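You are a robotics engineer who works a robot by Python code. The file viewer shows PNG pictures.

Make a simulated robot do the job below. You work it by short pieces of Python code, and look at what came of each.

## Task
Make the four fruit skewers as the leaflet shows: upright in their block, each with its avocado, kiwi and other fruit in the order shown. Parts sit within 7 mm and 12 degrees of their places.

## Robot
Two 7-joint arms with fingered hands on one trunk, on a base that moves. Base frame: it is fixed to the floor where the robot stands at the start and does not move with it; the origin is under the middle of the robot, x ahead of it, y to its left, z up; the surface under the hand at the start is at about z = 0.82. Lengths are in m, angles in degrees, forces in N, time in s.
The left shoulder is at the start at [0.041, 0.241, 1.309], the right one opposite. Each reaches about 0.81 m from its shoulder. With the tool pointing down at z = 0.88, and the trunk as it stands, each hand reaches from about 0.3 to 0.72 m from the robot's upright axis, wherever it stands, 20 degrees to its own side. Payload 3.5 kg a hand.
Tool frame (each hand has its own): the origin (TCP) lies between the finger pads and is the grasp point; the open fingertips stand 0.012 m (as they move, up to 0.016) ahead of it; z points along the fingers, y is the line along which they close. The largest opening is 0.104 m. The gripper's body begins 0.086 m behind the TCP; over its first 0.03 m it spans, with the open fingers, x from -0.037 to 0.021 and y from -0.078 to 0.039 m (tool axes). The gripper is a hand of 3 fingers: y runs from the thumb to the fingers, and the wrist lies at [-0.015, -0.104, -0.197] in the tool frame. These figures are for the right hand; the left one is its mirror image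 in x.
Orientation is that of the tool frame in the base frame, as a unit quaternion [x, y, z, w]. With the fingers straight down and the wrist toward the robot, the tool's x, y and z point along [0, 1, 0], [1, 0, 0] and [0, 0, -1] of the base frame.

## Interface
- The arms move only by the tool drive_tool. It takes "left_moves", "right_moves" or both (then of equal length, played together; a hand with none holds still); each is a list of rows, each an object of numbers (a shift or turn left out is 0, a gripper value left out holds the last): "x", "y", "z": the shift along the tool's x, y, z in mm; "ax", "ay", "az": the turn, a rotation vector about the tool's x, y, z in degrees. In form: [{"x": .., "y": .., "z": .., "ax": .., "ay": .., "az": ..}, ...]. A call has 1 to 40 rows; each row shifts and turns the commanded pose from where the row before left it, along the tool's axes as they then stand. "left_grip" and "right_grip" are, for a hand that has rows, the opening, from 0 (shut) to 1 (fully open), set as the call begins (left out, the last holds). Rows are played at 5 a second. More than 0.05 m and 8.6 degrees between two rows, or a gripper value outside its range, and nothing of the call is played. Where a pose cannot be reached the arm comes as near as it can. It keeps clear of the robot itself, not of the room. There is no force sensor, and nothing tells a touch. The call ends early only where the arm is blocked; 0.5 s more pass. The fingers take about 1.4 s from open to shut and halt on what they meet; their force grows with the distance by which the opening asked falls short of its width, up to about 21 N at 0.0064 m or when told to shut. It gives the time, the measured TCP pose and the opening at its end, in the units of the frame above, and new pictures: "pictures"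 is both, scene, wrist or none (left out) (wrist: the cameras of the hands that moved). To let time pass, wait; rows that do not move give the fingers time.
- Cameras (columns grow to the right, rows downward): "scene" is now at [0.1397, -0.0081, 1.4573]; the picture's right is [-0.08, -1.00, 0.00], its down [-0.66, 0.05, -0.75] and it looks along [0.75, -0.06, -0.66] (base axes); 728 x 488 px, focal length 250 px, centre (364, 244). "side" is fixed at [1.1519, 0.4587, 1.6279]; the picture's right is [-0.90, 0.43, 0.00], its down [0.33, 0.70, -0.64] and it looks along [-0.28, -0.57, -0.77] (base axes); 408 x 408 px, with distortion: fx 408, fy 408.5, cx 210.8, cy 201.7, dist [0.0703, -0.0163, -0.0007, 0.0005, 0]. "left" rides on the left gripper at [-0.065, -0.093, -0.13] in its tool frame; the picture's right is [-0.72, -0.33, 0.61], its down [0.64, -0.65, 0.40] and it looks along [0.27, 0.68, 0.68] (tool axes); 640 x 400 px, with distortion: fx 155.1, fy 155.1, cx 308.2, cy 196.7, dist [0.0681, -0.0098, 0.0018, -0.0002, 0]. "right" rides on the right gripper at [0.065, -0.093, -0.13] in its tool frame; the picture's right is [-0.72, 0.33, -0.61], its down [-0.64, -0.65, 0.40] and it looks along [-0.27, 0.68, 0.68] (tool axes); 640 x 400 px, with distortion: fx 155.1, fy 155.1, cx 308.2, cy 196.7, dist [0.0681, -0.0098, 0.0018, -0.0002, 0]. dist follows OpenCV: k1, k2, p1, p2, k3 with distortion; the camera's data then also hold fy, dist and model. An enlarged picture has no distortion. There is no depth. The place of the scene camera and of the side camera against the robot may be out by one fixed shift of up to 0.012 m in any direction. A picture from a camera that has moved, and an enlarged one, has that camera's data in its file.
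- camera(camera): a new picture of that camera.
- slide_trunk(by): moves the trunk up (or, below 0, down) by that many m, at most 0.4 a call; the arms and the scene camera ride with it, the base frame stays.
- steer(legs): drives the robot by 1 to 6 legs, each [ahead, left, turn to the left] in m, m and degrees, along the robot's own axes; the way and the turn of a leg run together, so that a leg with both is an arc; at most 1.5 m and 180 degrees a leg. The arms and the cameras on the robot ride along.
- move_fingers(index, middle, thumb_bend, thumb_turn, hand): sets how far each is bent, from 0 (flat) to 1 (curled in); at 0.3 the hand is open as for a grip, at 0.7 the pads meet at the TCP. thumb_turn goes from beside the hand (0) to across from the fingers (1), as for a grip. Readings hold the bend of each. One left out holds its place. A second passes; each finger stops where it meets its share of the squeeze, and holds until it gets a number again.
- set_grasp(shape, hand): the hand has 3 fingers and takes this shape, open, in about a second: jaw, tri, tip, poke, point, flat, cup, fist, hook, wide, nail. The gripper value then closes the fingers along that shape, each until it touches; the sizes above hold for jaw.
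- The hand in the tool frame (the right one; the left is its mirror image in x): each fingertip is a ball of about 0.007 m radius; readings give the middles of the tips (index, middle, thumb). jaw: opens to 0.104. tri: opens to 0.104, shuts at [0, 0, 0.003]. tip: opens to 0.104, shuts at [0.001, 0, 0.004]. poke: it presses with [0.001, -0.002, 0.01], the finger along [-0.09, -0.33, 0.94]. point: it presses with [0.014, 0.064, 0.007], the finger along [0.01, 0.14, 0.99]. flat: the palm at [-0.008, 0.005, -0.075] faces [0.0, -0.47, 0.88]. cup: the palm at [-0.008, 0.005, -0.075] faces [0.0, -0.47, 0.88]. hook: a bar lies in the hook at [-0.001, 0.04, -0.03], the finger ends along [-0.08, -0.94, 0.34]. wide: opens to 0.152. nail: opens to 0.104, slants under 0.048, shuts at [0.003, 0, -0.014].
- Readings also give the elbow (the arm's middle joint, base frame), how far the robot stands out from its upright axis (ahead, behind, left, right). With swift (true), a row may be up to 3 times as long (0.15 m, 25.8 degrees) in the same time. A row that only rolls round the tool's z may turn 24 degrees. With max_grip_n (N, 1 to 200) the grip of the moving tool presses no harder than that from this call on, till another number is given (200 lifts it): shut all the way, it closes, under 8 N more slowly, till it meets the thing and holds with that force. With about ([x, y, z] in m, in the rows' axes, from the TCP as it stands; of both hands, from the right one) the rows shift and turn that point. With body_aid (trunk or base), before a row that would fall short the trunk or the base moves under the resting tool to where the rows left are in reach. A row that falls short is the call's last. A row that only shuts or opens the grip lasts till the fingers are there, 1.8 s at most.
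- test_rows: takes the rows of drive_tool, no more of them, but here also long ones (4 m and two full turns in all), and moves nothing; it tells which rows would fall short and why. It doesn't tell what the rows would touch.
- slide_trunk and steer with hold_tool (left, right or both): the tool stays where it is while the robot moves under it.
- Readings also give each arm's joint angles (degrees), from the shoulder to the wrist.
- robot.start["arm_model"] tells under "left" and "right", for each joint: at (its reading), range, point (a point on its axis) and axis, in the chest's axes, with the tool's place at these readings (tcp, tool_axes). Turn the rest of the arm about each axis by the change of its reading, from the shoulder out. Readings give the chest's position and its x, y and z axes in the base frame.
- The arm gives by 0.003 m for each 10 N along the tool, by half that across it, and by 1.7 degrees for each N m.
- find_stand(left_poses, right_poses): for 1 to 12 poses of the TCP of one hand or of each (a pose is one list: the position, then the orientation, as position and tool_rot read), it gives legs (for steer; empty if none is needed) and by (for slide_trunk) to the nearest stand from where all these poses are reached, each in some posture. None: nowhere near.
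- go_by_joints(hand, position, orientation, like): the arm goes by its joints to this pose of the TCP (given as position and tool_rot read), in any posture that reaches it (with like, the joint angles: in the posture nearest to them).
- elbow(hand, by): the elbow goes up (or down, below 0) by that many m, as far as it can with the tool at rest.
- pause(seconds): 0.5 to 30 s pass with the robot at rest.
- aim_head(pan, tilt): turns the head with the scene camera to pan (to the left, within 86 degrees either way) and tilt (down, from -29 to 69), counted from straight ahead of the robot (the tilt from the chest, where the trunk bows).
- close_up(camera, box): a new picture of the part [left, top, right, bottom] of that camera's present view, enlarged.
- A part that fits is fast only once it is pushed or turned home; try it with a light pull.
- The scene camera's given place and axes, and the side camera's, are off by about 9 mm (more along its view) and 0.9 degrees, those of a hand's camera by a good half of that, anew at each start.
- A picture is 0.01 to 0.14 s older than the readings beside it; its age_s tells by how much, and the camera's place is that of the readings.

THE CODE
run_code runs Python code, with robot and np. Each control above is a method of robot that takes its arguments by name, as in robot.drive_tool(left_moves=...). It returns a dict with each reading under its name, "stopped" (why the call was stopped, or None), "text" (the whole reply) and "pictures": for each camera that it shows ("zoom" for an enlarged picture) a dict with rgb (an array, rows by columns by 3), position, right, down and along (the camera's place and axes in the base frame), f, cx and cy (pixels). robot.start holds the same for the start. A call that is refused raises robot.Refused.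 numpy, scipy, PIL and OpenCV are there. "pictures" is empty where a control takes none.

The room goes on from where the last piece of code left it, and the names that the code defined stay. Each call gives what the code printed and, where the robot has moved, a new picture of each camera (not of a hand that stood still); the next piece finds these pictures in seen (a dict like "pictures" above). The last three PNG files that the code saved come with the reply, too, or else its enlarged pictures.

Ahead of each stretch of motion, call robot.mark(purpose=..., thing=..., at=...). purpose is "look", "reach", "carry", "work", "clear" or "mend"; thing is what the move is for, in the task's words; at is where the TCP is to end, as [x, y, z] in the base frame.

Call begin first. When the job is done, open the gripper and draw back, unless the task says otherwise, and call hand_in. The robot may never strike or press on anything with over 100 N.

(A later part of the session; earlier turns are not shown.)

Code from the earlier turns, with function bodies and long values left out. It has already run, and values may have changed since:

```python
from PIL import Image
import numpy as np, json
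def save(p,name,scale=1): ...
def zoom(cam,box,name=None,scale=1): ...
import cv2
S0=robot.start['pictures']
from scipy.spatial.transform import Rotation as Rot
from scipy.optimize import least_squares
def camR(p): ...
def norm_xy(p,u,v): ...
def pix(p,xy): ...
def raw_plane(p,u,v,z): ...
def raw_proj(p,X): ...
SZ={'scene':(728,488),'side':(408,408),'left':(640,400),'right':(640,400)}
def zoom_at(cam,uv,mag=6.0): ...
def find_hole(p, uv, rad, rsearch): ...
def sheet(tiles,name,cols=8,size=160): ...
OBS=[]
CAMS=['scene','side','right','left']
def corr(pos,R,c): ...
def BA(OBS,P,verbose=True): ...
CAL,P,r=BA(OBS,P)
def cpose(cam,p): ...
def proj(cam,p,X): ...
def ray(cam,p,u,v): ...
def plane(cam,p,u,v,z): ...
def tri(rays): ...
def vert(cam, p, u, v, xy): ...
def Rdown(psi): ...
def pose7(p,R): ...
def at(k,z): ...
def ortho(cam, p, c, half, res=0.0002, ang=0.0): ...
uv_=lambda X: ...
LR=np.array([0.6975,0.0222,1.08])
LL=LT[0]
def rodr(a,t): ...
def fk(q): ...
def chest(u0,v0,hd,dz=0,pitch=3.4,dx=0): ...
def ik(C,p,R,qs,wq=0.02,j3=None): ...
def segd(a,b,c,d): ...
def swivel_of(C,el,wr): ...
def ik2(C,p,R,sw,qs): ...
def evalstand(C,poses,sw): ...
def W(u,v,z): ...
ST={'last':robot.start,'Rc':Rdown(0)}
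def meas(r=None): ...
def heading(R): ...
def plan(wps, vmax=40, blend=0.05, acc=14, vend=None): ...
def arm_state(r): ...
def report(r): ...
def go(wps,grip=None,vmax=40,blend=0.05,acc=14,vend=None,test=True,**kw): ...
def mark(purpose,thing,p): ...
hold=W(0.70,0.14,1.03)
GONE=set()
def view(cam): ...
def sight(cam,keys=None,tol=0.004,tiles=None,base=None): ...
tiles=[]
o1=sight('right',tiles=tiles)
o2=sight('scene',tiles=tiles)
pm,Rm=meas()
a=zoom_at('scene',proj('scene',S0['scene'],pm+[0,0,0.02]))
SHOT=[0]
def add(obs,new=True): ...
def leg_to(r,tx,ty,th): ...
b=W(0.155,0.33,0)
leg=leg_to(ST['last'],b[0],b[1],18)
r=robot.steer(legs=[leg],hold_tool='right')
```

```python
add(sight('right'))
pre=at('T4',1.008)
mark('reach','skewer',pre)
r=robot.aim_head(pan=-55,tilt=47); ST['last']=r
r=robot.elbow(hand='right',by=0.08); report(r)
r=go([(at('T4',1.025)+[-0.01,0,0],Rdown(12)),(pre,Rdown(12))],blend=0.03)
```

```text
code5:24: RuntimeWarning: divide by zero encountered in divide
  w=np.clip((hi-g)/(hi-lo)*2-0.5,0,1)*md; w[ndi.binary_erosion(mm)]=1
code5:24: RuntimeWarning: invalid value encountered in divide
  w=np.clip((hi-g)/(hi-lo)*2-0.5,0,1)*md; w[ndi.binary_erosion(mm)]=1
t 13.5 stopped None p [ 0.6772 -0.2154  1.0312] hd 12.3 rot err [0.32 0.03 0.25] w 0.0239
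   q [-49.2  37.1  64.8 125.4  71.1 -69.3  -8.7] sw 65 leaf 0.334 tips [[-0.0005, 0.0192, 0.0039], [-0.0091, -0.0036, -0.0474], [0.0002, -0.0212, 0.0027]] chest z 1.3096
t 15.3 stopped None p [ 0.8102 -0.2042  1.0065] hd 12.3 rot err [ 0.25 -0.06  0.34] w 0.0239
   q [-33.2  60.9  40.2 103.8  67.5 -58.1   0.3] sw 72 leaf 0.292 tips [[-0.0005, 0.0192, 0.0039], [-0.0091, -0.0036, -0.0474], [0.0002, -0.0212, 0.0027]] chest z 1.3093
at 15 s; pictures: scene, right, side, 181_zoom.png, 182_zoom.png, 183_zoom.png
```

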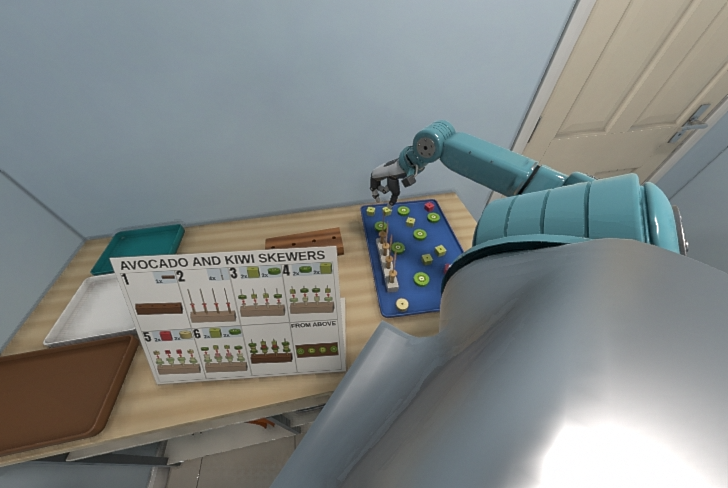

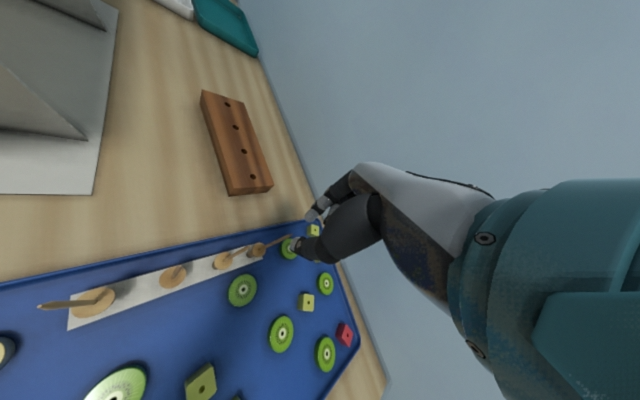

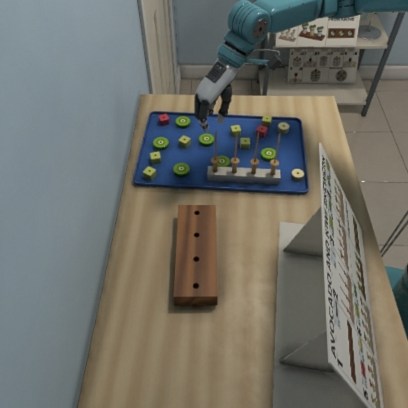

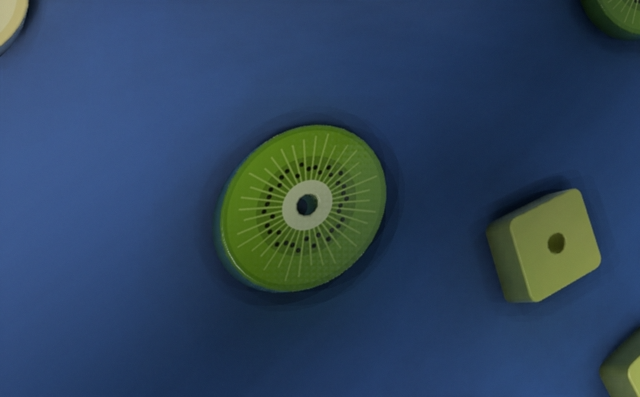

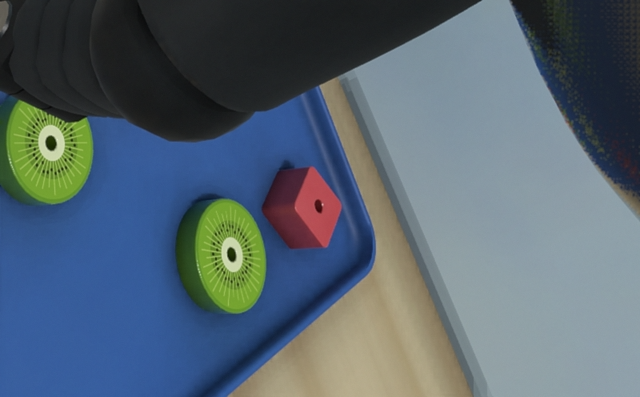

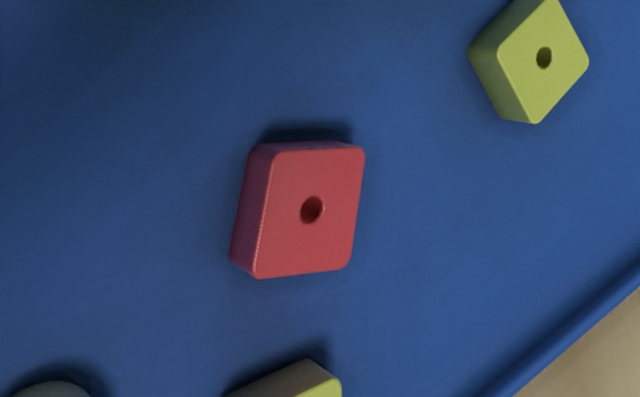

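```python
import warnings; warnings.filterwarnings('ignore')
from scipy.sparse import lil_matrix
tiles=[]
add(sight('right',tiles=tiles)+sight('scene',tiles=tiles,tol=0.008))
def BA2(OBS,P,sp=0.0007,sr=0.15):
    keys=sorted({o['key'] for o in OBS}); ki={k:i for i,k in enumerate(keys)}
    shots=sorted({o['shot'] for o in OBS if o['cam']!='side'}); si={s:i for i,s in enumerate(shots)}
    groups=sorted({k[0] for k in keys if k[0] in 'KARBHT'}); n0=24+3*len(keys)
    x0=np.r_[np.concatenate([CAL[c] for c in CAMS]),np.concatenate([P[k] for k in keys]),np.zeros(6*len(shots))]
    by={}
    for o in OBS: by.setdefault(o['shot'],[]).append(o)
    G=[(s,L[0]['cam'],L[0]['pos'],L[0]['R'],np.array([ki[o['key']] for o in L]),np.array([o['xy'] for o in L]),np.array([o.get('w',1) for o in L])) for s,L in by.items()]
    def res(x):
        C={c:x[6*i:6*i+6] for i,c in enumerate(CAMS)}; X=x[24:n0].reshape(-1,3); D=x[n0:].reshape(-1,6); r=[]
        for s,cam,pos,R,idx,xy,w in G:
            pos,R=corr(pos,R,C[cam])
            if s in si: d=D[si[s]]; pos=pos+d[:3]; R=Rot.from_rotvec(d[3:]).as_matrix()@R
            c=(X[idx]-pos)@R
            r.append((((c[:,:2]/c[:,2:]-xy)*S0[cam]['f']*6/0.25)*w[:,None]/(1+(xy**2).sum(1))[:,None]).ravel())
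        for c in CAMS:
            st,s_=(0.008,0.6) if c in('scene','side') else (0.003,0.33)
            r+=[C[c][:3]/st,C[c][3:]/np.radians(s_)]
        for g in groups:
            zz=np.array([X[ki[k],2] for k in keys if k[0]==g]); r.append((zz-zz.mean())/0.0001)
        r+=[D[:,:3].ravel()/sp,D[:,3:].ravel()/np.radians(sr)]
        return np.concatenate(r)
    s=least_squares(res,x0,loss='soft_l1',f_scale=2.0,x_scale=0.001)
    k=0
    for sh,cam,pos,R,idx,xy,w in G:
        rr=s.fun[k:k+2*len(idx)]*0.25; k+=2*len(idx)
        d=s.x[n0:].reshape(-1,6)[si[sh]] if sh in si else np.zeros(6)
        print(sh,len(idx),'rms %.2f max %.2f'%(np.sqrt((rr**2).mean()),np.abs(rr).max()),(d[:3]*1000).round(2),np.degrees(d[3:]).round(2))
    for i,c in enumerate(CAMS): print(c,(s.x[6*i:6*i+3]*1000).round(2),np.degrees(s.x[6*i+3:6*i+6]).round(2))
    return {c:s.x[6*i:6*i+6] for i,c in enumerate(CAMS)},{k:s.x[24+3*i:27+3*i] for k,i in ki.items()}
Pold=dict(P)
CAL,P=BA2(OBS,P)
for k in ['T1','T4','H1','H4','K6','A3','B1']: print(k,P[k],((P[k]-Pold[k])*1000).round(1))
def tipsW(r=None):
    r=r or ST['last']; p,R=meas(r); return np.array(r['right_fingertips'])@R.T+p
def draw(cam,p,marks,name=None,scale=2):
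    im=cv2.resize(p['rgb'].astype(np.uint8),None,fx=scale,fy=scale,interpolation=cv2.INTER_CUBIC)
    pos,R=cpose(cam,p)
    for X,rad in marks:
        uv=proj(cam,p,X)*scale-0.5; rp=rad*p['f']/((X-pos)@R[:,2])*scale
        cv2.circle(im,(int(round(uv[0]*16)),int(round(uv[1]*16))),int(max(rp,2)*16),(255,0,255),1,cv2.LINE_AA,4)
    if name: Image.fromarray(im).save(name)
    return im
def show(X,marks,cams=('right','side','scene'),mag=6):
    for cam in cams:
        b=view(cam); p=zoom_at(cam,proj(cam,b,X),mag); draw(cam,p,marks,cam+'.png',2)
tw=tipsW(); show(meas()[0]-[0,0,0.01],[(tw[0],0.007),(tw[2],0.007),(P['T4'],0.001)])
```

```text
side0 24 rms 0.09 max 0.22 [0. 0. 0.] [0. 0. 0.]
scene0 37 rms 0.08 max 0.26 [-0.02  0.14 -0.11] [ 0.04 -0.   -0.01]
right0 18 rms 0.08 max 0.22 [-0.18  0.32 -0.57] [-0. -0.  0.]
left0 15 rms 0.05 max 0.14 [ 0.12 -0.11  0.06] [ 0.06  0.   -0.05]
right1 13 rms 0.05 max 0.09 [-0.47 -0.4  -0.06] [0.06 0.02 0.02]
right2 15 rms 0.11 max 0.45 [0.22 0.01 0.81] [ 0.03 -0.02  0.05]
right3 13 rms 1.41 max 6.86 [ 0.39  0.12 -0.06] [-0.04  0.01  0.04]
scene3 18 rms 1.04 max 4.41 [-0.04 -0.14  0.05] [ 0.01  0.03 -0.01]
scene [-1.04  4.32  6.41] [-0.63 -0.    0.8 ]
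side [6.6  8.3  4.17] [ 0.13  0.33 -0.07]
right [-0.31  0.08 -1.98] [ 0.42 -0.46 -0.22]
left [ 0.11 -3.69  0.17] [ 0.06 -0.06  0.44]
T1 [ 0.6777 -0.1282  0.984 ] [-2.   1.4  1.9]
T4 [ 0.8082 -0.2025  0.984 ] [-3.   2.1  1.9]
H1 [ 0.9131 -0.0876  0.8556] [-3.9  1.4  3.1]
H4 [0.9949 0.0863 0.8555] [-4.7 -0.1  3.2]
K6 [ 0.6384 -0.2095  0.8325] [-1.5  2.2  3.2]
A3 [ 0.9636 -0.2803  0.8405] [-4.2  3.1  3.2]
B1 [ 0.5431 -0.2862  0.8365] [-0.7  2.9  3.2]
at 15 s; pictures: right.png, side.png, scene.png
```

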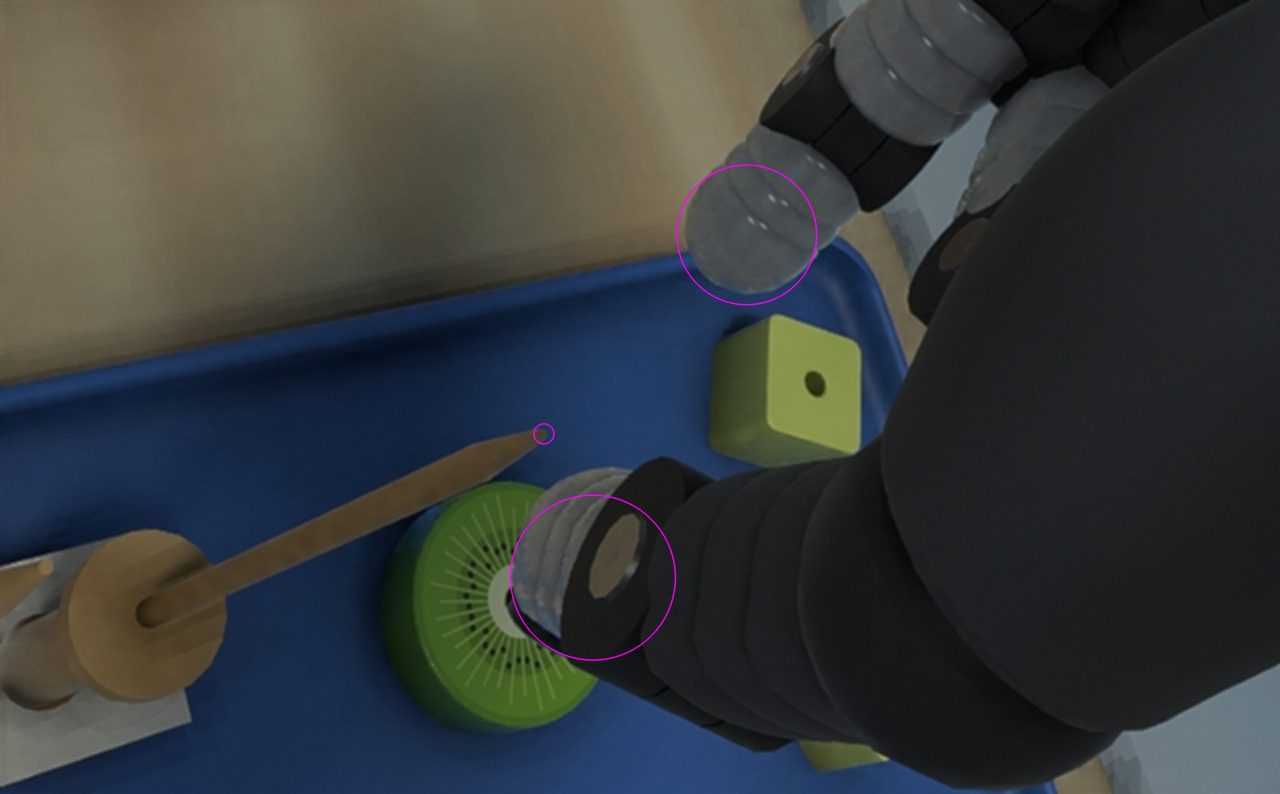

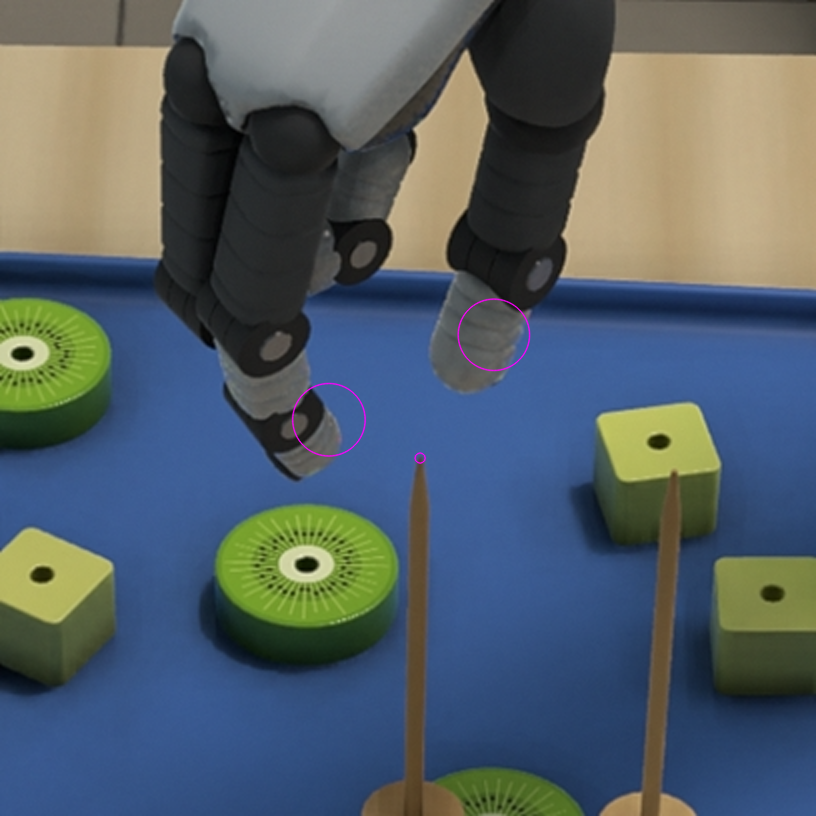

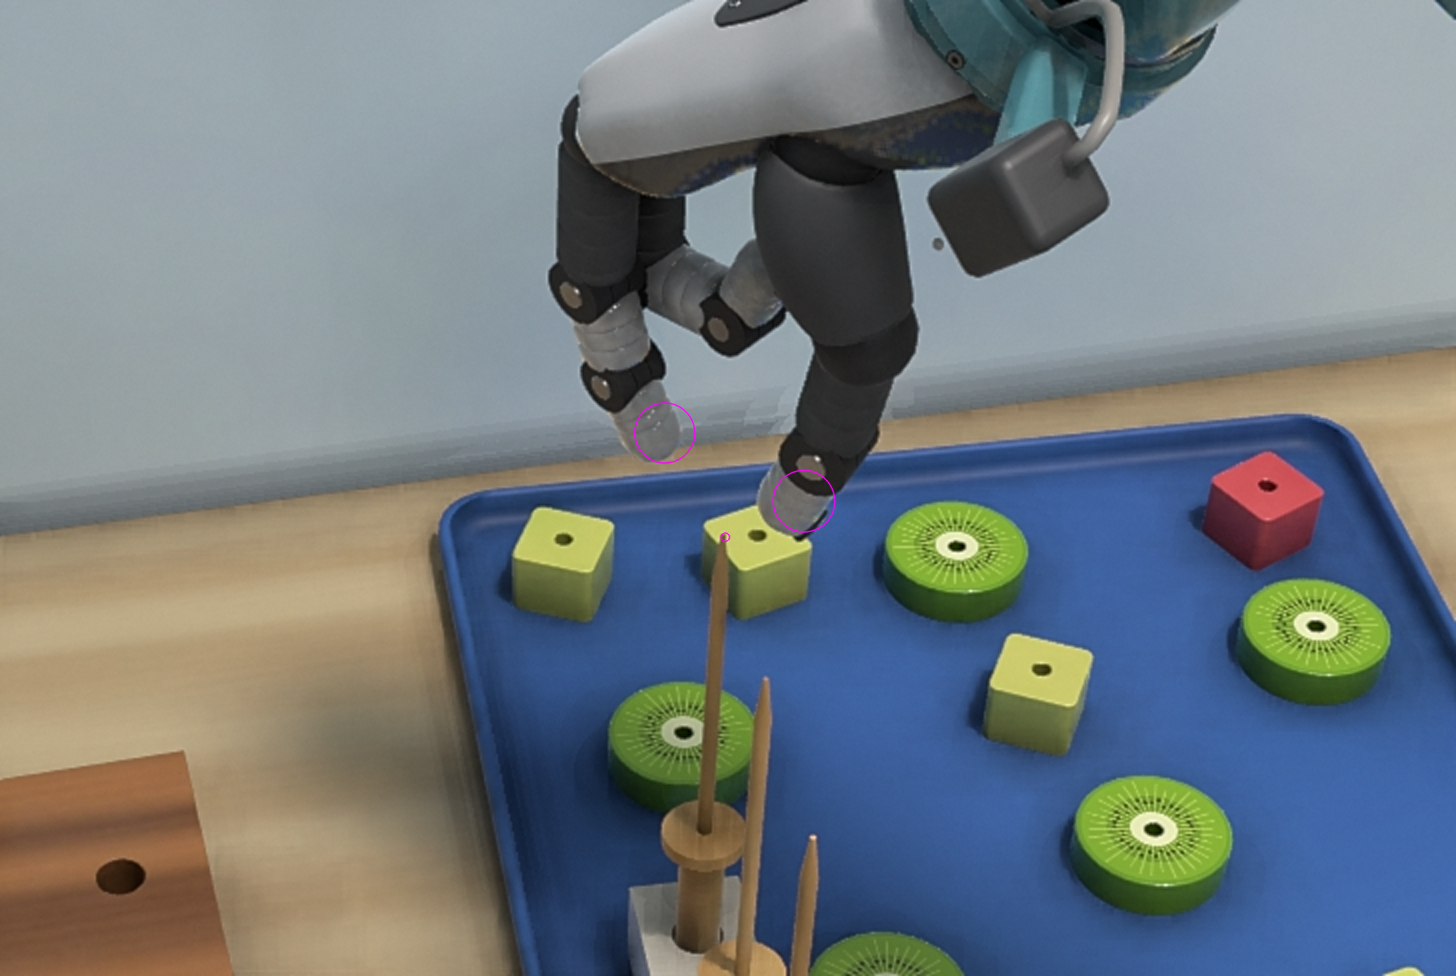

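```python
X0=meas()[0]-[0,0,0.01]; ZP={}
for cam in ('right','side','scene'):
    b=view(cam); ZP[cam]=zoom_at(cam,proj(cam,b,X0),6)
fo={'right':[(752,228),(597,550)],'side':[(306,442),(466,358)],'scene':[(653,434),(789,500)]}
for j in range(2):
    X,e=tri([ray(c,ZP[c],fo[c][j][0]/2,fo[c][j][1]/2) for c in fo]); print(X,e,(X-tw[2*j])*1000)
ATT={}
for j in range(2):
    k='F3%d'%j; P[k]=tw[2*j].copy(); ATT[k]=('right3',tw[2*j].copy())
    for c in fo:
        OBS.append(dict(cam=c,key=k,xy=norm_xy(ZP[c],fo[c][j][0]/2,fo[c][j][1]/2),pos=np.array(ZP[c]['position']),R=camR(ZP[c]),shot={'side':'side0','right':'right3','scene':'scene3'}[c],w=0.12))
def BA2(OBS,P,sp=0.0007,sr=0.1,prune=True,verbose=True):
    keys=sorted({o['key'] for o in OBS}); ki={k:i for i,k in enumerate(keys)}
    shots=sorted({o['shot'] for o in OBS if o['cam']!='side'}); si={s:i for i,s in enumerate(shots)}
    groups=sorted({k[0] for k in keys if k[0] in 'KARBHT'}); n0=24+3*len(keys)
    x0=np.r_[np.concatenate([CAL[c] for c in CAMS]),np.concatenate([P[k] for k in keys]),np.zeros(6*len(shots))]
    by={}
    for o in OBS: by.setdefault(o['shot'],[]).append(o)
    G=[(s,L[0]['cam'],L[0]['pos'],L[0]['R'],np.array([ki[o['key']] for o in L]),np.array([o['xy'] for o in L]),np.array([o.get('w',1) for o in L])) for s,L in by.items()]
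    def res(x):
        C={c:x[6*i:6*i+6] for i,c in enumerate(CAMS)}; X=x[24:n0].reshape(-1,3); D=x[n0:].reshape(-1,6); r=[]
        for s,cam,pos,R,idx,xy,w in G:
            pos,R=corr(pos,R,C[cam])
            if s in si: d=D[si[s]]; pos=pos+d[:3]; R=Rot.from_rotvec(d[3:]).as_matrix()@R
            c=(X[idx]-pos)@R
            r.append((((c[:,:2]/c[:,2:]-xy)*S0[cam]['f']*6/0.2)*w[:,None]/(1+(xy**2).sum(1))[:,None]).ravel())
        for c in CAMS:
            st,s_=(0.009,0.6) if c in('scene','side') else (0.004,0.33)
            r+=[C[c][:3]/st,C[c][3:]/np.radians(s_)]
        for g in groups:
            zz=np.array([X[ki[k],2] for k in keys if k[0]==g]); r.append((zz-zz.mean())/0.0001)
        for k,(s,Xr) in ATT.items():
            d=D[si[s]]; r.append((X[ki[k]]-(Xr+d[:3]+np.cross(d[3:],Xr-by[s][0]['pos'])))/0.0007)
        r+=[D[:,:3].ravel()/sp,D[:,3:].ravel()/np.radians(sr)]
        return np.concatenate(r)
    s=least_squares(res,x0,loss='soft_l1',f_scale=2.0,x_scale=0.001)
    k=0; bad=[]
    for sh,cam,pos,R,idx,xy,w in G:
        rr=s.fun[k:k+2*len(idx)]*0.2; k+=2*len(idx)
        bad+=[id(o) for o,e in zip(by[sh],np.abs(rr).reshape(-1,2).max(1)) if e>0.9]
        d=s.x[n0:].reshape(-1,6)[si[sh]] if sh in si else np.zeros(6)
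        if verbose: print(sh,len(idx),'rms %.2f max %.2f'%(np.sqrt((rr**2).mean()),np.abs(rr).max()),(d[:3]*1000).round(2),np.degrees(d[3:]).round(2))
    if prune: OBS[:]=[o for o in OBS if id(o) not in bad]
    for i,c in enumerate(CAMS):
        if verbose: print(c,(s.x[6*i:6*i+3]*1000).round(2),np.degrees(s.x[6*i+3:6*i+6]).round(2))
    return {c:s.x[6*i:6*i+6] for i,c in enumerate(CAMS)},{**P,**{k:s.x[24+3*i:27+3*i] for k,i in ki.items()}}
CAL,P=BA2(OBS,P,verbose=False)
CAL,P=BA2(OBS,P)
for k in ['T1','T4','H1','H4','K6','A3','B1']: print(k,P[k],((P[k]-Pold[k])*1000).round(1))
for k in ATT: print(k,(P[k]-ATT[k][1])*1000)
show(meas()[0]-[0,0,0.01],[(tw[0],0.007),(tw[2],0.007),(P['T4'],0.001)])
```

```text
[ 0.8339 -0.2014  0.9987] [0.32, 0.42, 0.32] [ 4.8277 -0.809  -3.9837]
[ 0.7949 -0.2092  0.9995] [0.65, 0.19, 0.58] [ 5.4664 -0.6684 -4.2355]
side0 26 rms 0.09 max 0.22 [0. 0. 0.] [0. 0. 0.]
scene0 37 rms 0.07 max 0.23 [0.15 1.22 0.14] [ 0.03 -0.    0.  ]
right0 18 rms 0.06 max 0.18 [ 0.27 -0.19 -0.56] [-0.02 -0.01 -0.01]
left0 15 rms 0.05 max 0.14 [-0.   -0.06  0.13] [ 0.03  0.   -0.03]
right1 13 rms 0.05 max 0.10 [-0.31 -0.26 -0.13] [ 0.05  0.02 -0.  ]
right2 15 rms 0.11 max 0.48 [0.45 0.19 0.79] [ 0.02 -0.02  0.03]
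right3 14 rms 0.08 max 0.23 [ 0.13  0.05 -0.11] [-0.04 -0.01  0.03]
scene3 19 rms 0.06 max 0.14 [-0.71 -0.78 -0.16] [-0.    0.02 -0.01]
scene [-0.21  4.17  2.9 ] [-0.63  0.03  0.85]
side [9.96 4.48 4.76] [ 0.14  0.37 -0.04]
right [-0.26  0.27 -7.21] [ 0.4  -0.47 -0.19]
left [-1.2  -3.28 -3.87] [ 0.09 -0.04  0.52]
T1 [ 0.6738 -0.1277  0.9879] [-5.9  1.8  5.8]
T4 [ 0.8039 -0.2019  0.9879] [-7.3  2.7  5.8]
H1 [ 0.9086 -0.0875  0.8598] [-8.5  1.5  7.4]
H4 [0.9903 0.0859 0.8598] [-9.3 -0.4  7.4]
K6 [ 0.6345 -0.2088  0.8368] [-5.4  2.9  7.5]
A3 [ 0.9588 -0.2797  0.8448] [-9.1  3.7  7.5]
B1 [ 0.5394 -0.2852  0.8408] [-4.4  3.9  7.6]
F30 [ 0.3403 -0.3205 -0.0405]
F31 [ 0.7489  0.1857 -0.2643]
at 15 s; pictures: right.png, side.png, scene.png
```

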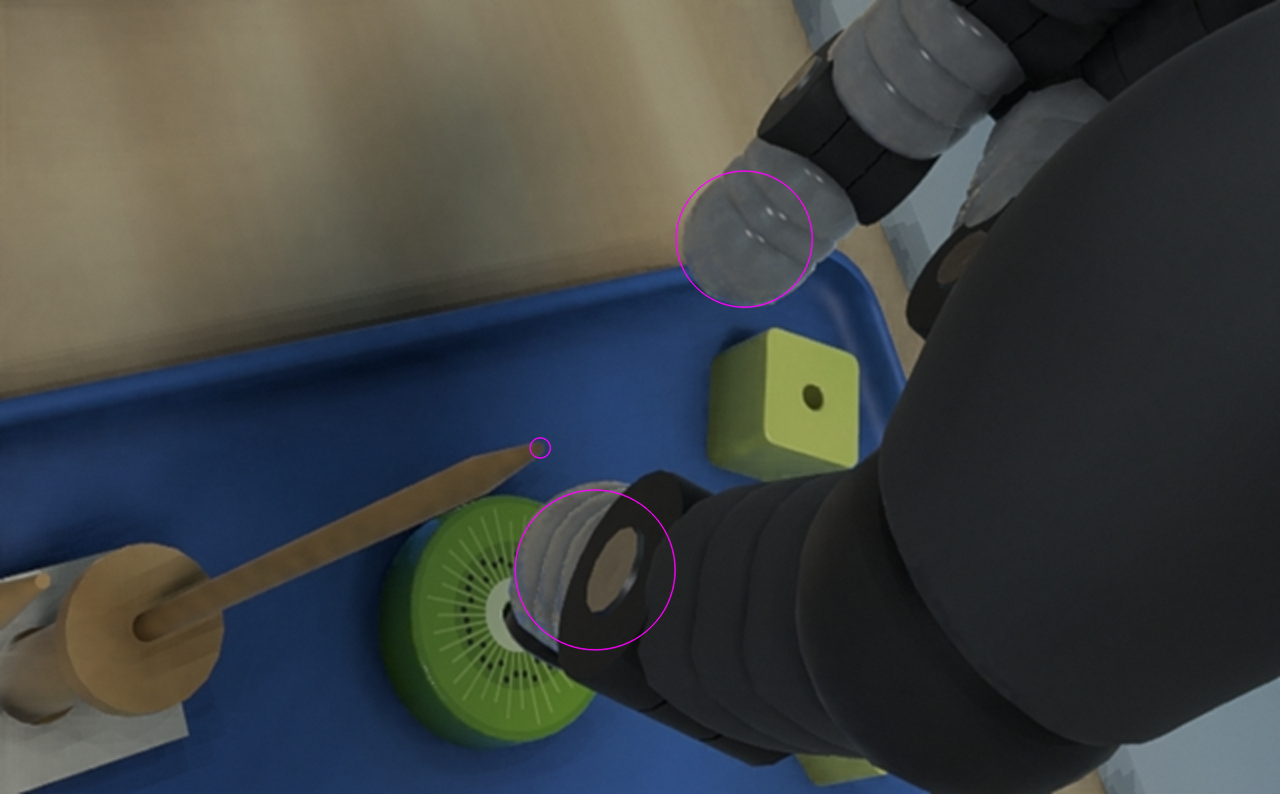

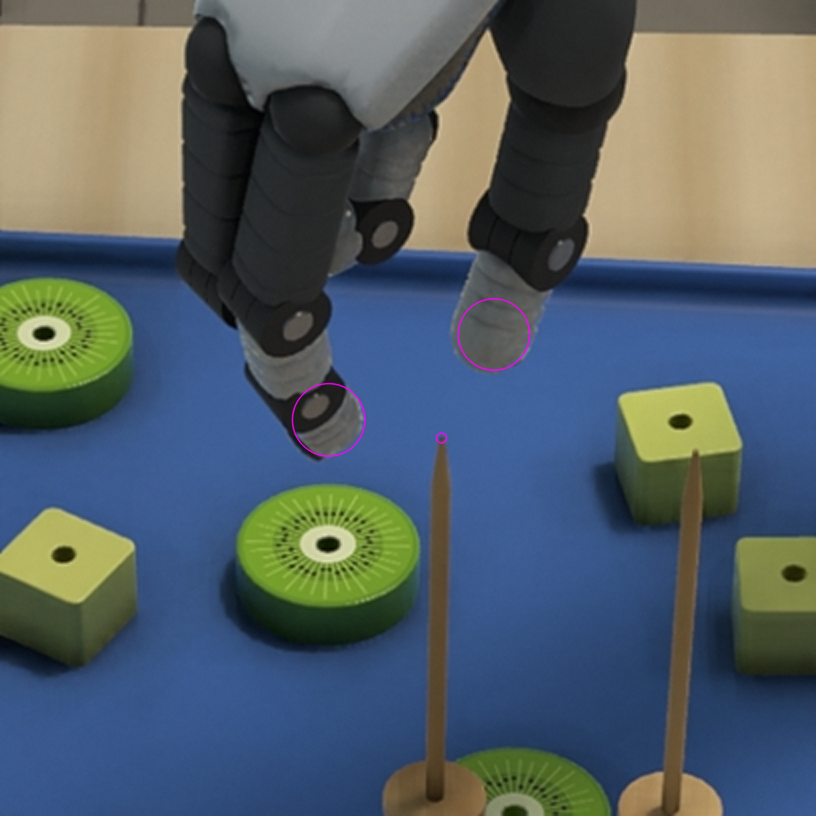

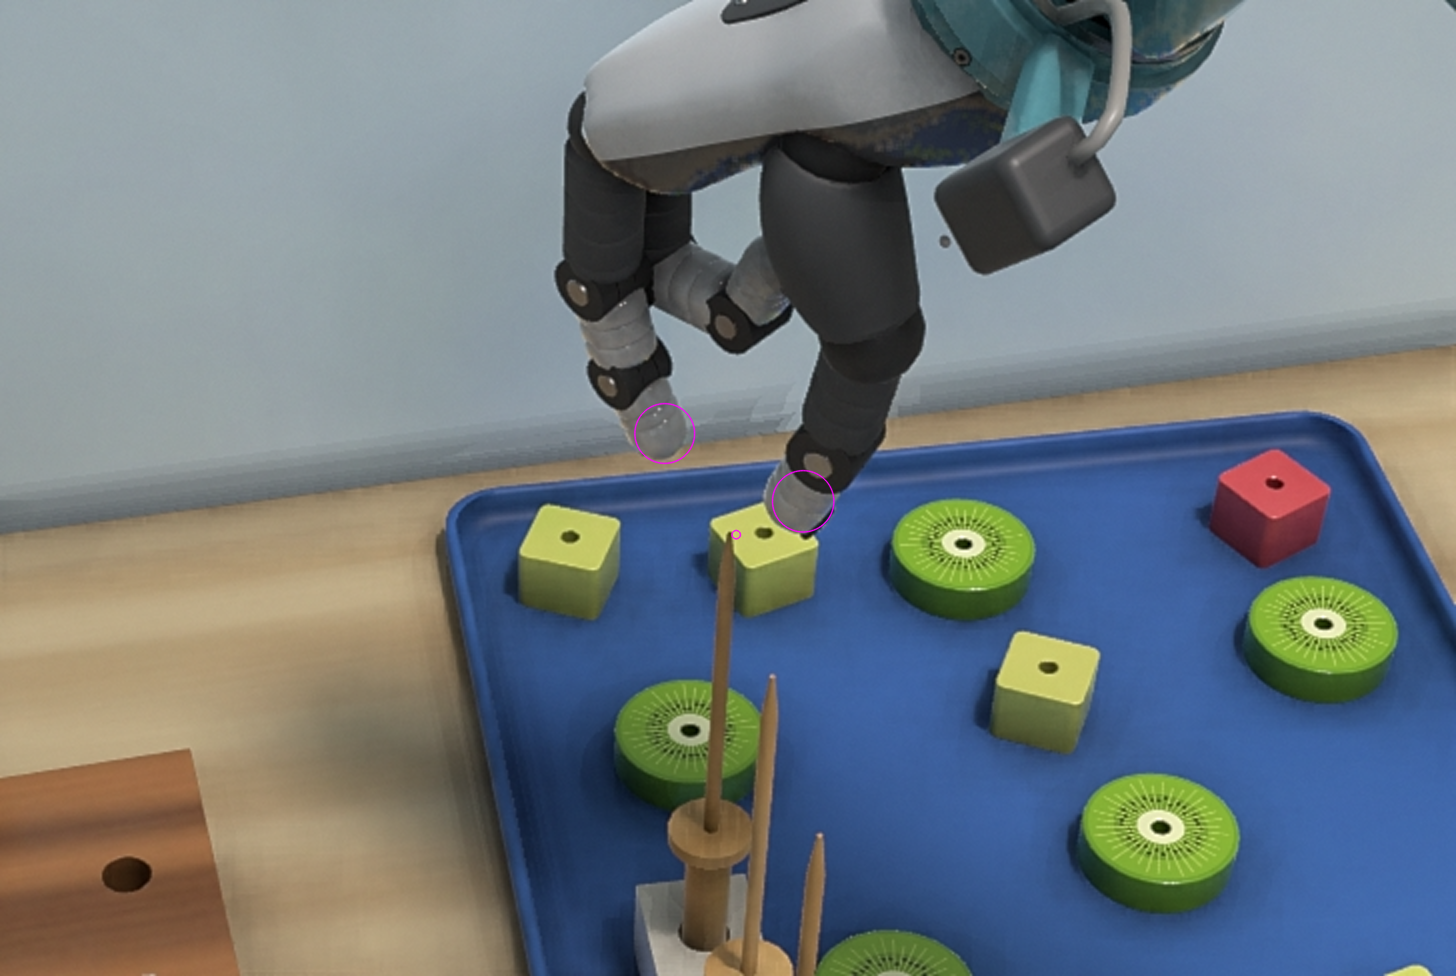

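```python
LR=LR+np.array([-0.006,0.001,0.005]); LL=LL+np.array([-0.009,-0.002,0.005])
DELTA={}
def cpose(cam,p):
    pos,R=corr(np.array(p['position'],float),camR(p),CAL[cam])
    d=DELTA.get((cam,tuple(np.round(p['position'],4))))
    if d is not None: pos=pos+d[:3]; R=Rot.from_rotvec(d[3:]).as_matrix()@R
    return pos,R
def locate(cam='right',keep=False,keys=None,verbose=True):
    base=view(cam); key=(cam,tuple(np.round(base['position'],4))); DELTA.pop(key,None)
    obs=sight(cam,keys=keys,base=base,tol=0.003); pos,R=cpose(cam,base); d=np.zeros(6)
    for it in range(2):
        if not obs: break
        X=np.array([P[o['key']] for o in obs]); xy=np.array([o['xy'] for o in obs])
        def res(d):
            c=(X-pos-d[:3])@(Rot.from_rotvec(d[3:]).as_matrix()@R)
            return np.r_[((c[:,:2]/c[:,2:]-xy)*base['f']*6/0.25/(1+(xy**2).sum(1))[:,None]).ravel(),d[:3]/0.0007,d[3:]/np.radians(0.05)]
        s=least_squares(res,d,loss='soft_l1',x_scale=0.001); d=s.x; e=np.abs(s.fun[:-6]).reshape(-1,2).max(1)*0.25
        if (e<0.9).all(): break
        obs=[o for o,x in zip(obs,e) if x<0.9]
    DELTA[key]=d
    if verbose: print('locate',cam,len(obs),(d[:3]*1000).round(2),np.degrees(d[3:]).round(2),'max %.2f'%(e.max() if obs else 0))
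    if keep and len(obs)>=4: add(obs)
    if cam=='right':
        p,Rt=meas(); Rd=Rot.from_rotvec(d[3:]).as_matrix()
        ST['true']=(pos+d[:3]+Rd@(p-pos),Rd@Rt); return ST['true']
def goT(wps,**kw):
    # waypoints for the true TCP: shifted by the present reading error
    e=meas()[0]-ST['true'][0] if ST.get('true') is not None else np.zeros(3)
    ST['true']=None
    return go([(np.array(w[0])+e,)+tuple(w[1:]) for w in wps],**kw)
ST['Rc']=Rot.from_rotvec(np.radians([0.25,0,0.3])).as_matrix()@ST['Rc']
locate()
Rg=Rdown(12); g=at('T4',P['T4'][2]-0.0215)-Rg@np.array([0.0005,-0.0005,0])
mark('reach','skewer',g)
r=goT([(np.r_[g[:2],0.998],Rg),(g,Rg)],grip=0.15,blend=0.01,vmax=20,acc=8)
pt_,Rt_=locate(keep=True); locate('scene')
print('skewer in tool',Rt_.T@(P['T4']-pt_)*1000)
tw=np.array(r['right_fingertips'])@Rt_.T+pt_
show(pt_,[(tw[0],0.007),(tw[2],0.007),(P['T4'],0.001)])
```

```text
locate right 12 [ 0.14 -0.   -0.06] [-0.03 -0.    0.03] max 0.18
t 16.6 stopped None p [ 0.8052 -0.2037  0.9689] hd 12.3 rot err [ 0.18 -0.14  0.34] w 0.0159
   q [-32.1  58.4  34.3 101.9  64.8 -52.9  -0.9] sw 74 leaf 0.275 tips [[-0.0004, 0.0136, 0.0045], [-0.0091, -0.0036, -0.0474], [-0.0001, -0.0151, 0.0027]] chest z 1.3093
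locate right 10 [-0.57  0.15  0.17] [-0.08  0.03  0.07] max 0.12
locate scene 17 [-0.74 -0.81 -0.06] [ 0.    0.02 -0.02] max 0.15
skewer in tool [  1.8321  -0.2827 -18.8422]
at 17 s; pictures: scene, right, side, right.png, side.png, scene.png
```

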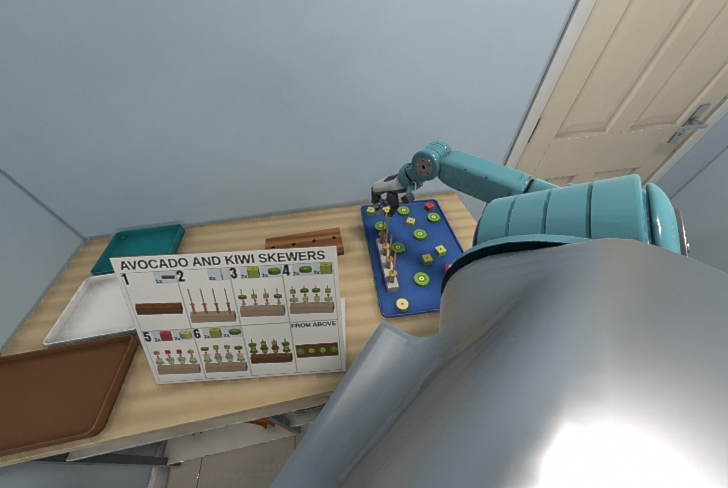

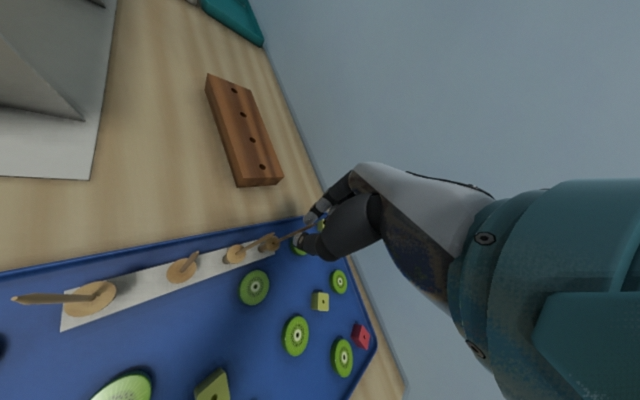

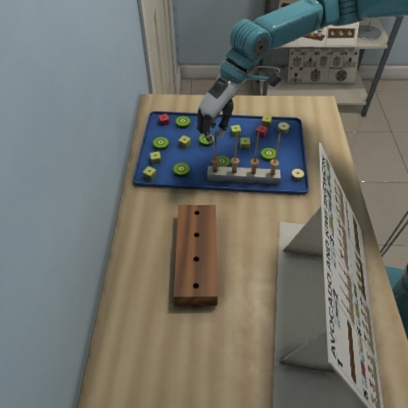

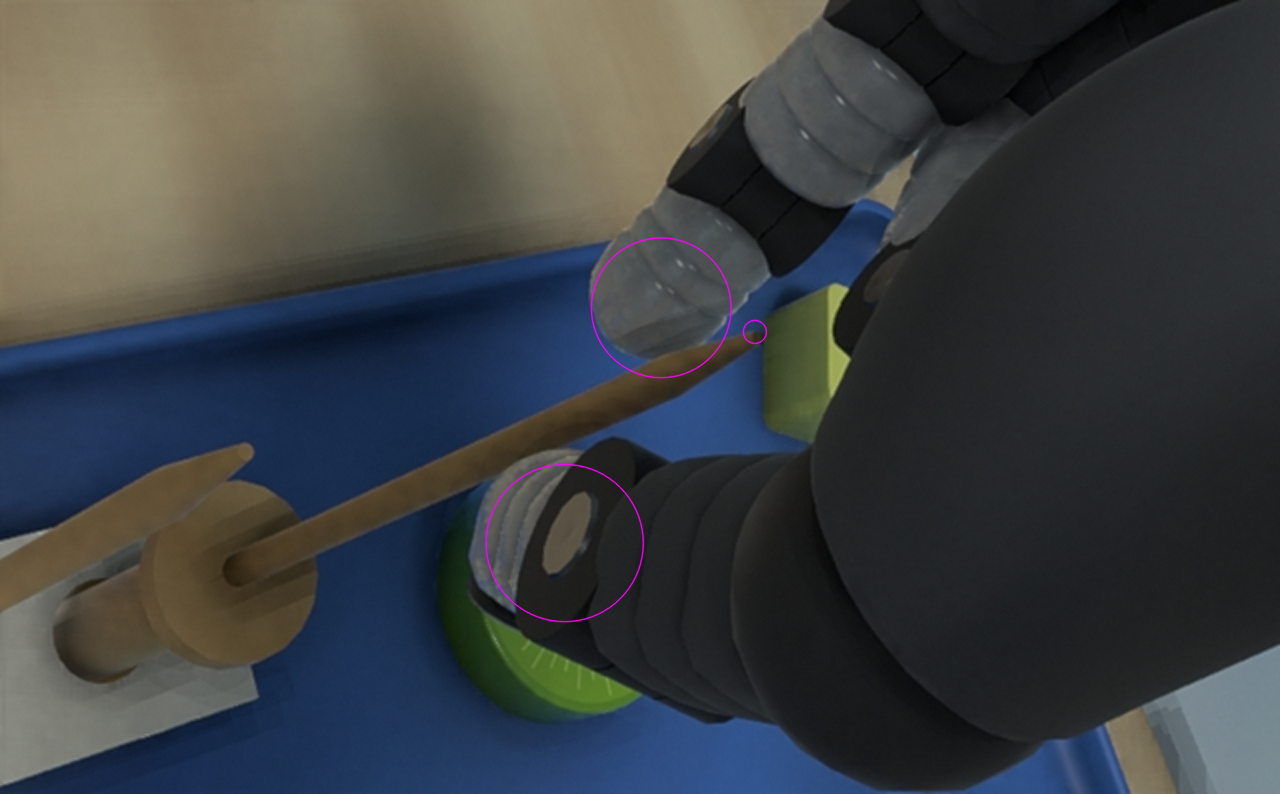

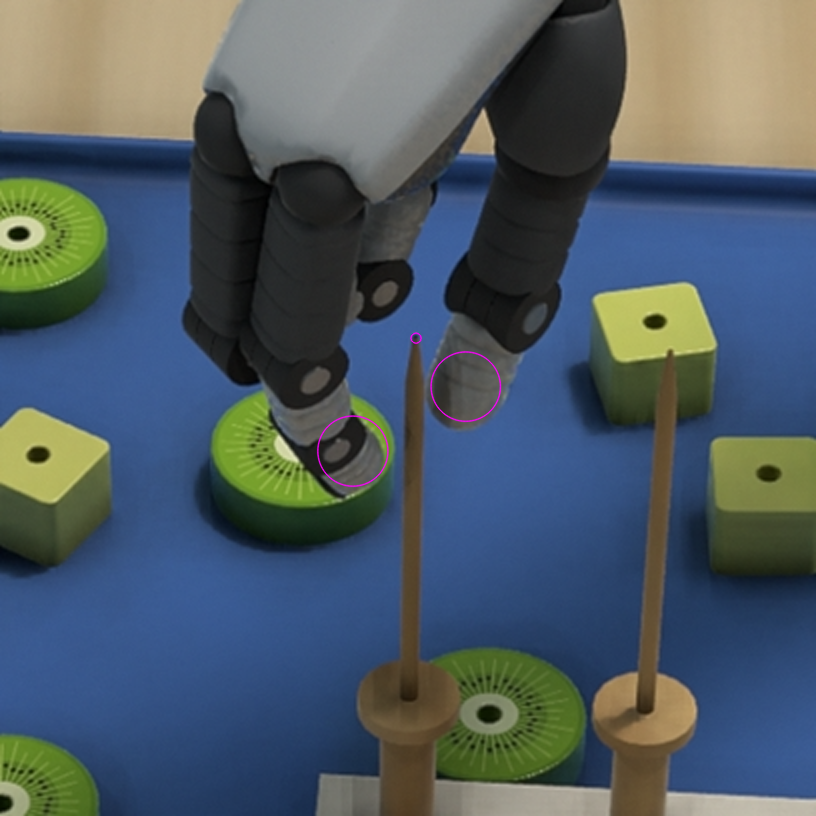

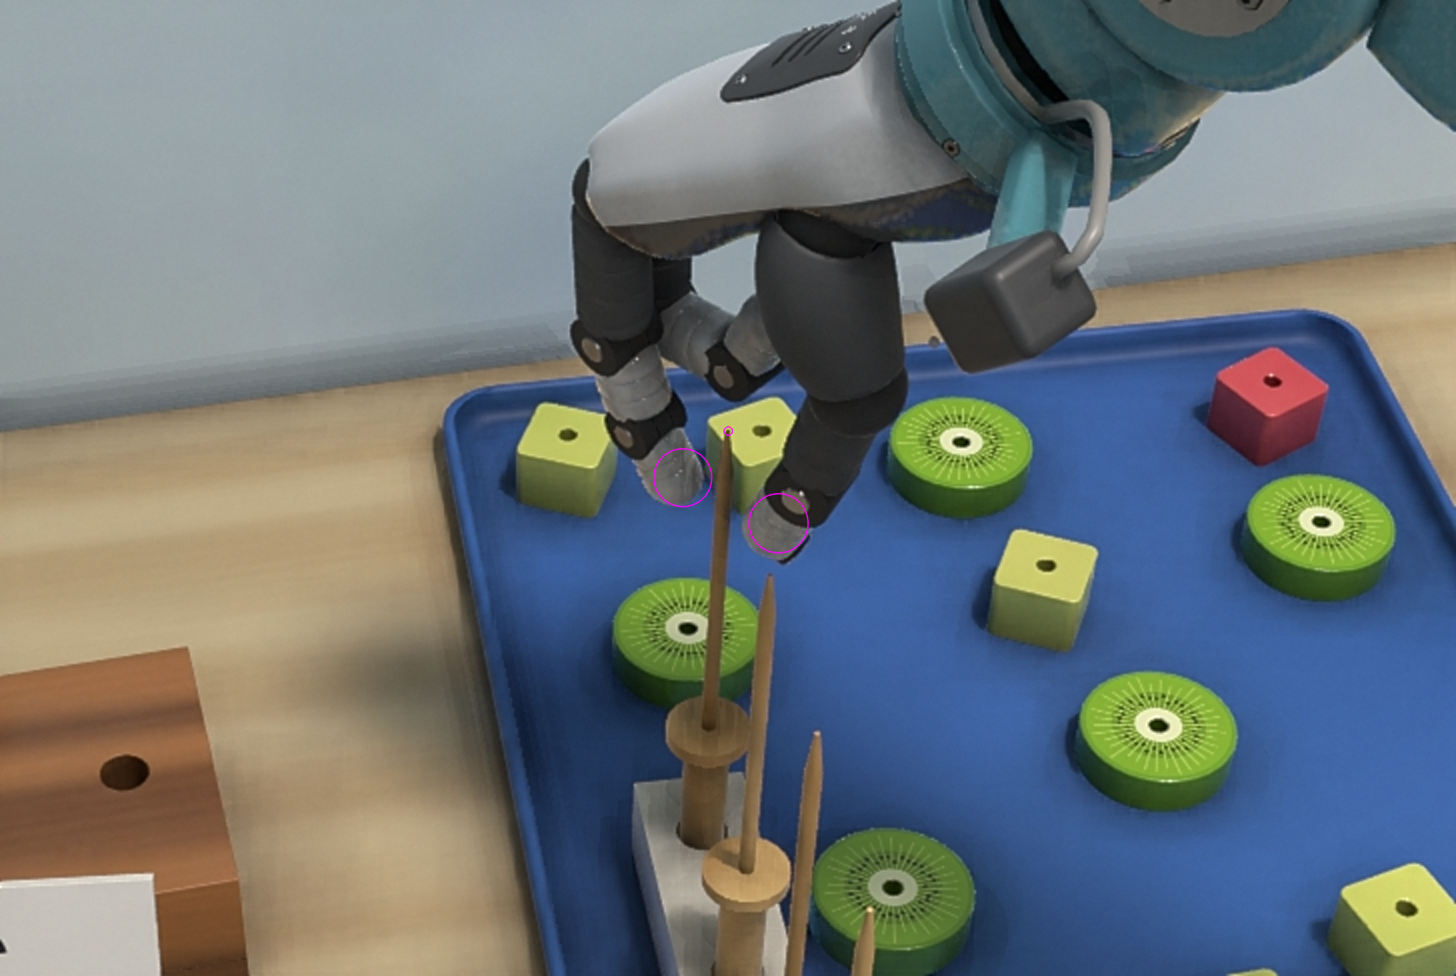

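```python
ST['pc']=np.array([0.8055,-0.2027,0.968]); LOG=[]
def plan_from(p0,wps,*a):
    old=ST['last']; ST['last']={'right_position':p0,'right_tool_rot':[0,0,0,1]}
    try: return plan(wps,*a)
    finally: ST['last']=old
def go(wps,grip=None,vmax=40,blend=0.05,acc=14,vend=None,test=True,**kw):
    # waypoints for the commanded TCP
    rows,Rn,pp,rr=plan_from(ST['pc'],wps,vmax,blend,acc,vend)
    if test:
        t=robot.test_rows(right_moves=rows)
        if 'every row is in reach' not in t['text']: print(t['text']); raise RuntimeError('not in reach')
    if grip is not None: kw['right_grip']=float(grip)
    r=robot.drive_tool(right_moves=rows,**kw); ST['Rc']=Rn; ST['pc']=pp[-1].copy(); ST['true']=None; report(r)
    e=meas(r)[0]-ST['pc']; LOG.append((ST['pc'].copy(),Rn,meas(r))); print('   pos err',(e*1000).round(1),'rows',len(rows))
    if r['stopped']: print(r['text']); raise RuntimeError('stopped')
    return r
def rel(d,**kw): return go([(ST['pc']+np.array(d),ST['Rc'])],**kw)
def grip(g,n=None,rows=1):
    kw={} if n is None else {'max_grip_n':n}
    r=robot.drive_tool(right_moves=[{'x':0}]*rows,right_grip=float(g),**kw); report(r); return r
mark('reach','skewer',g)
r=rel(Rg@np.array([0.0011,0,0.003]))
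pt_,Rt_=locate(); print('skewer in tool',Rt_.T@(P['T4']-pt_)*1000)
r=grip(0)
pt_,Rt_=locate(); locate('scene',verbose=False)
tw=np.array(r['right_fingertips'])@Rt_.T+pt_
show(pt_-[0,0,0.02],[(tw[0],0.007),(tw[2],0.007),(P['T4'],0.001)])
```

```text
t 17.2 stopped None p [ 0.8054 -0.2002  0.9662] hd 12.3 rot err [ 0.18 -0.14  0.34] w 0.0171
   q [-31.7  58.5  33.5 101.7  64.5 -52.6  -0.6] sw 74 leaf 0.273 tips [[-0.0004, 0.0136, 0.0045], [-0.0091, -0.0036, -0.0474], [-0.0001, -0.0163, 0.0027]] chest z 1.3093
   pos err [0.1 1.4 1.2] rows 1
locate right 10 [-0.55  0.78  0.97] [ 0.04 -0.01  0.04] max 0.12
skewer in tool [ -2.3287  -1.4942 -20.7724]
t 18.8 stopped None p [ 0.8054 -0.2002  0.9663] hd 12.3 rot err [ 0.18 -0.14  0.34] w 0.0
   q [-31.7  58.4  33.6 101.7  64.6 -52.5  -0.6] sw 74 leaf 0.274 tips [[0.0022, 0.0031, 0.0042], [-0.0089, -0.0029, -0.0531], [-0.0039, -0.0074, 0.0017]] chest z 1.3093
locate right 10 [-0.6   0.73  1.06] [ 0.03 -0.01  0.04] max 0.14
at 19 s; pictures: scene, right, side, right.png, side.png, scene.png
```

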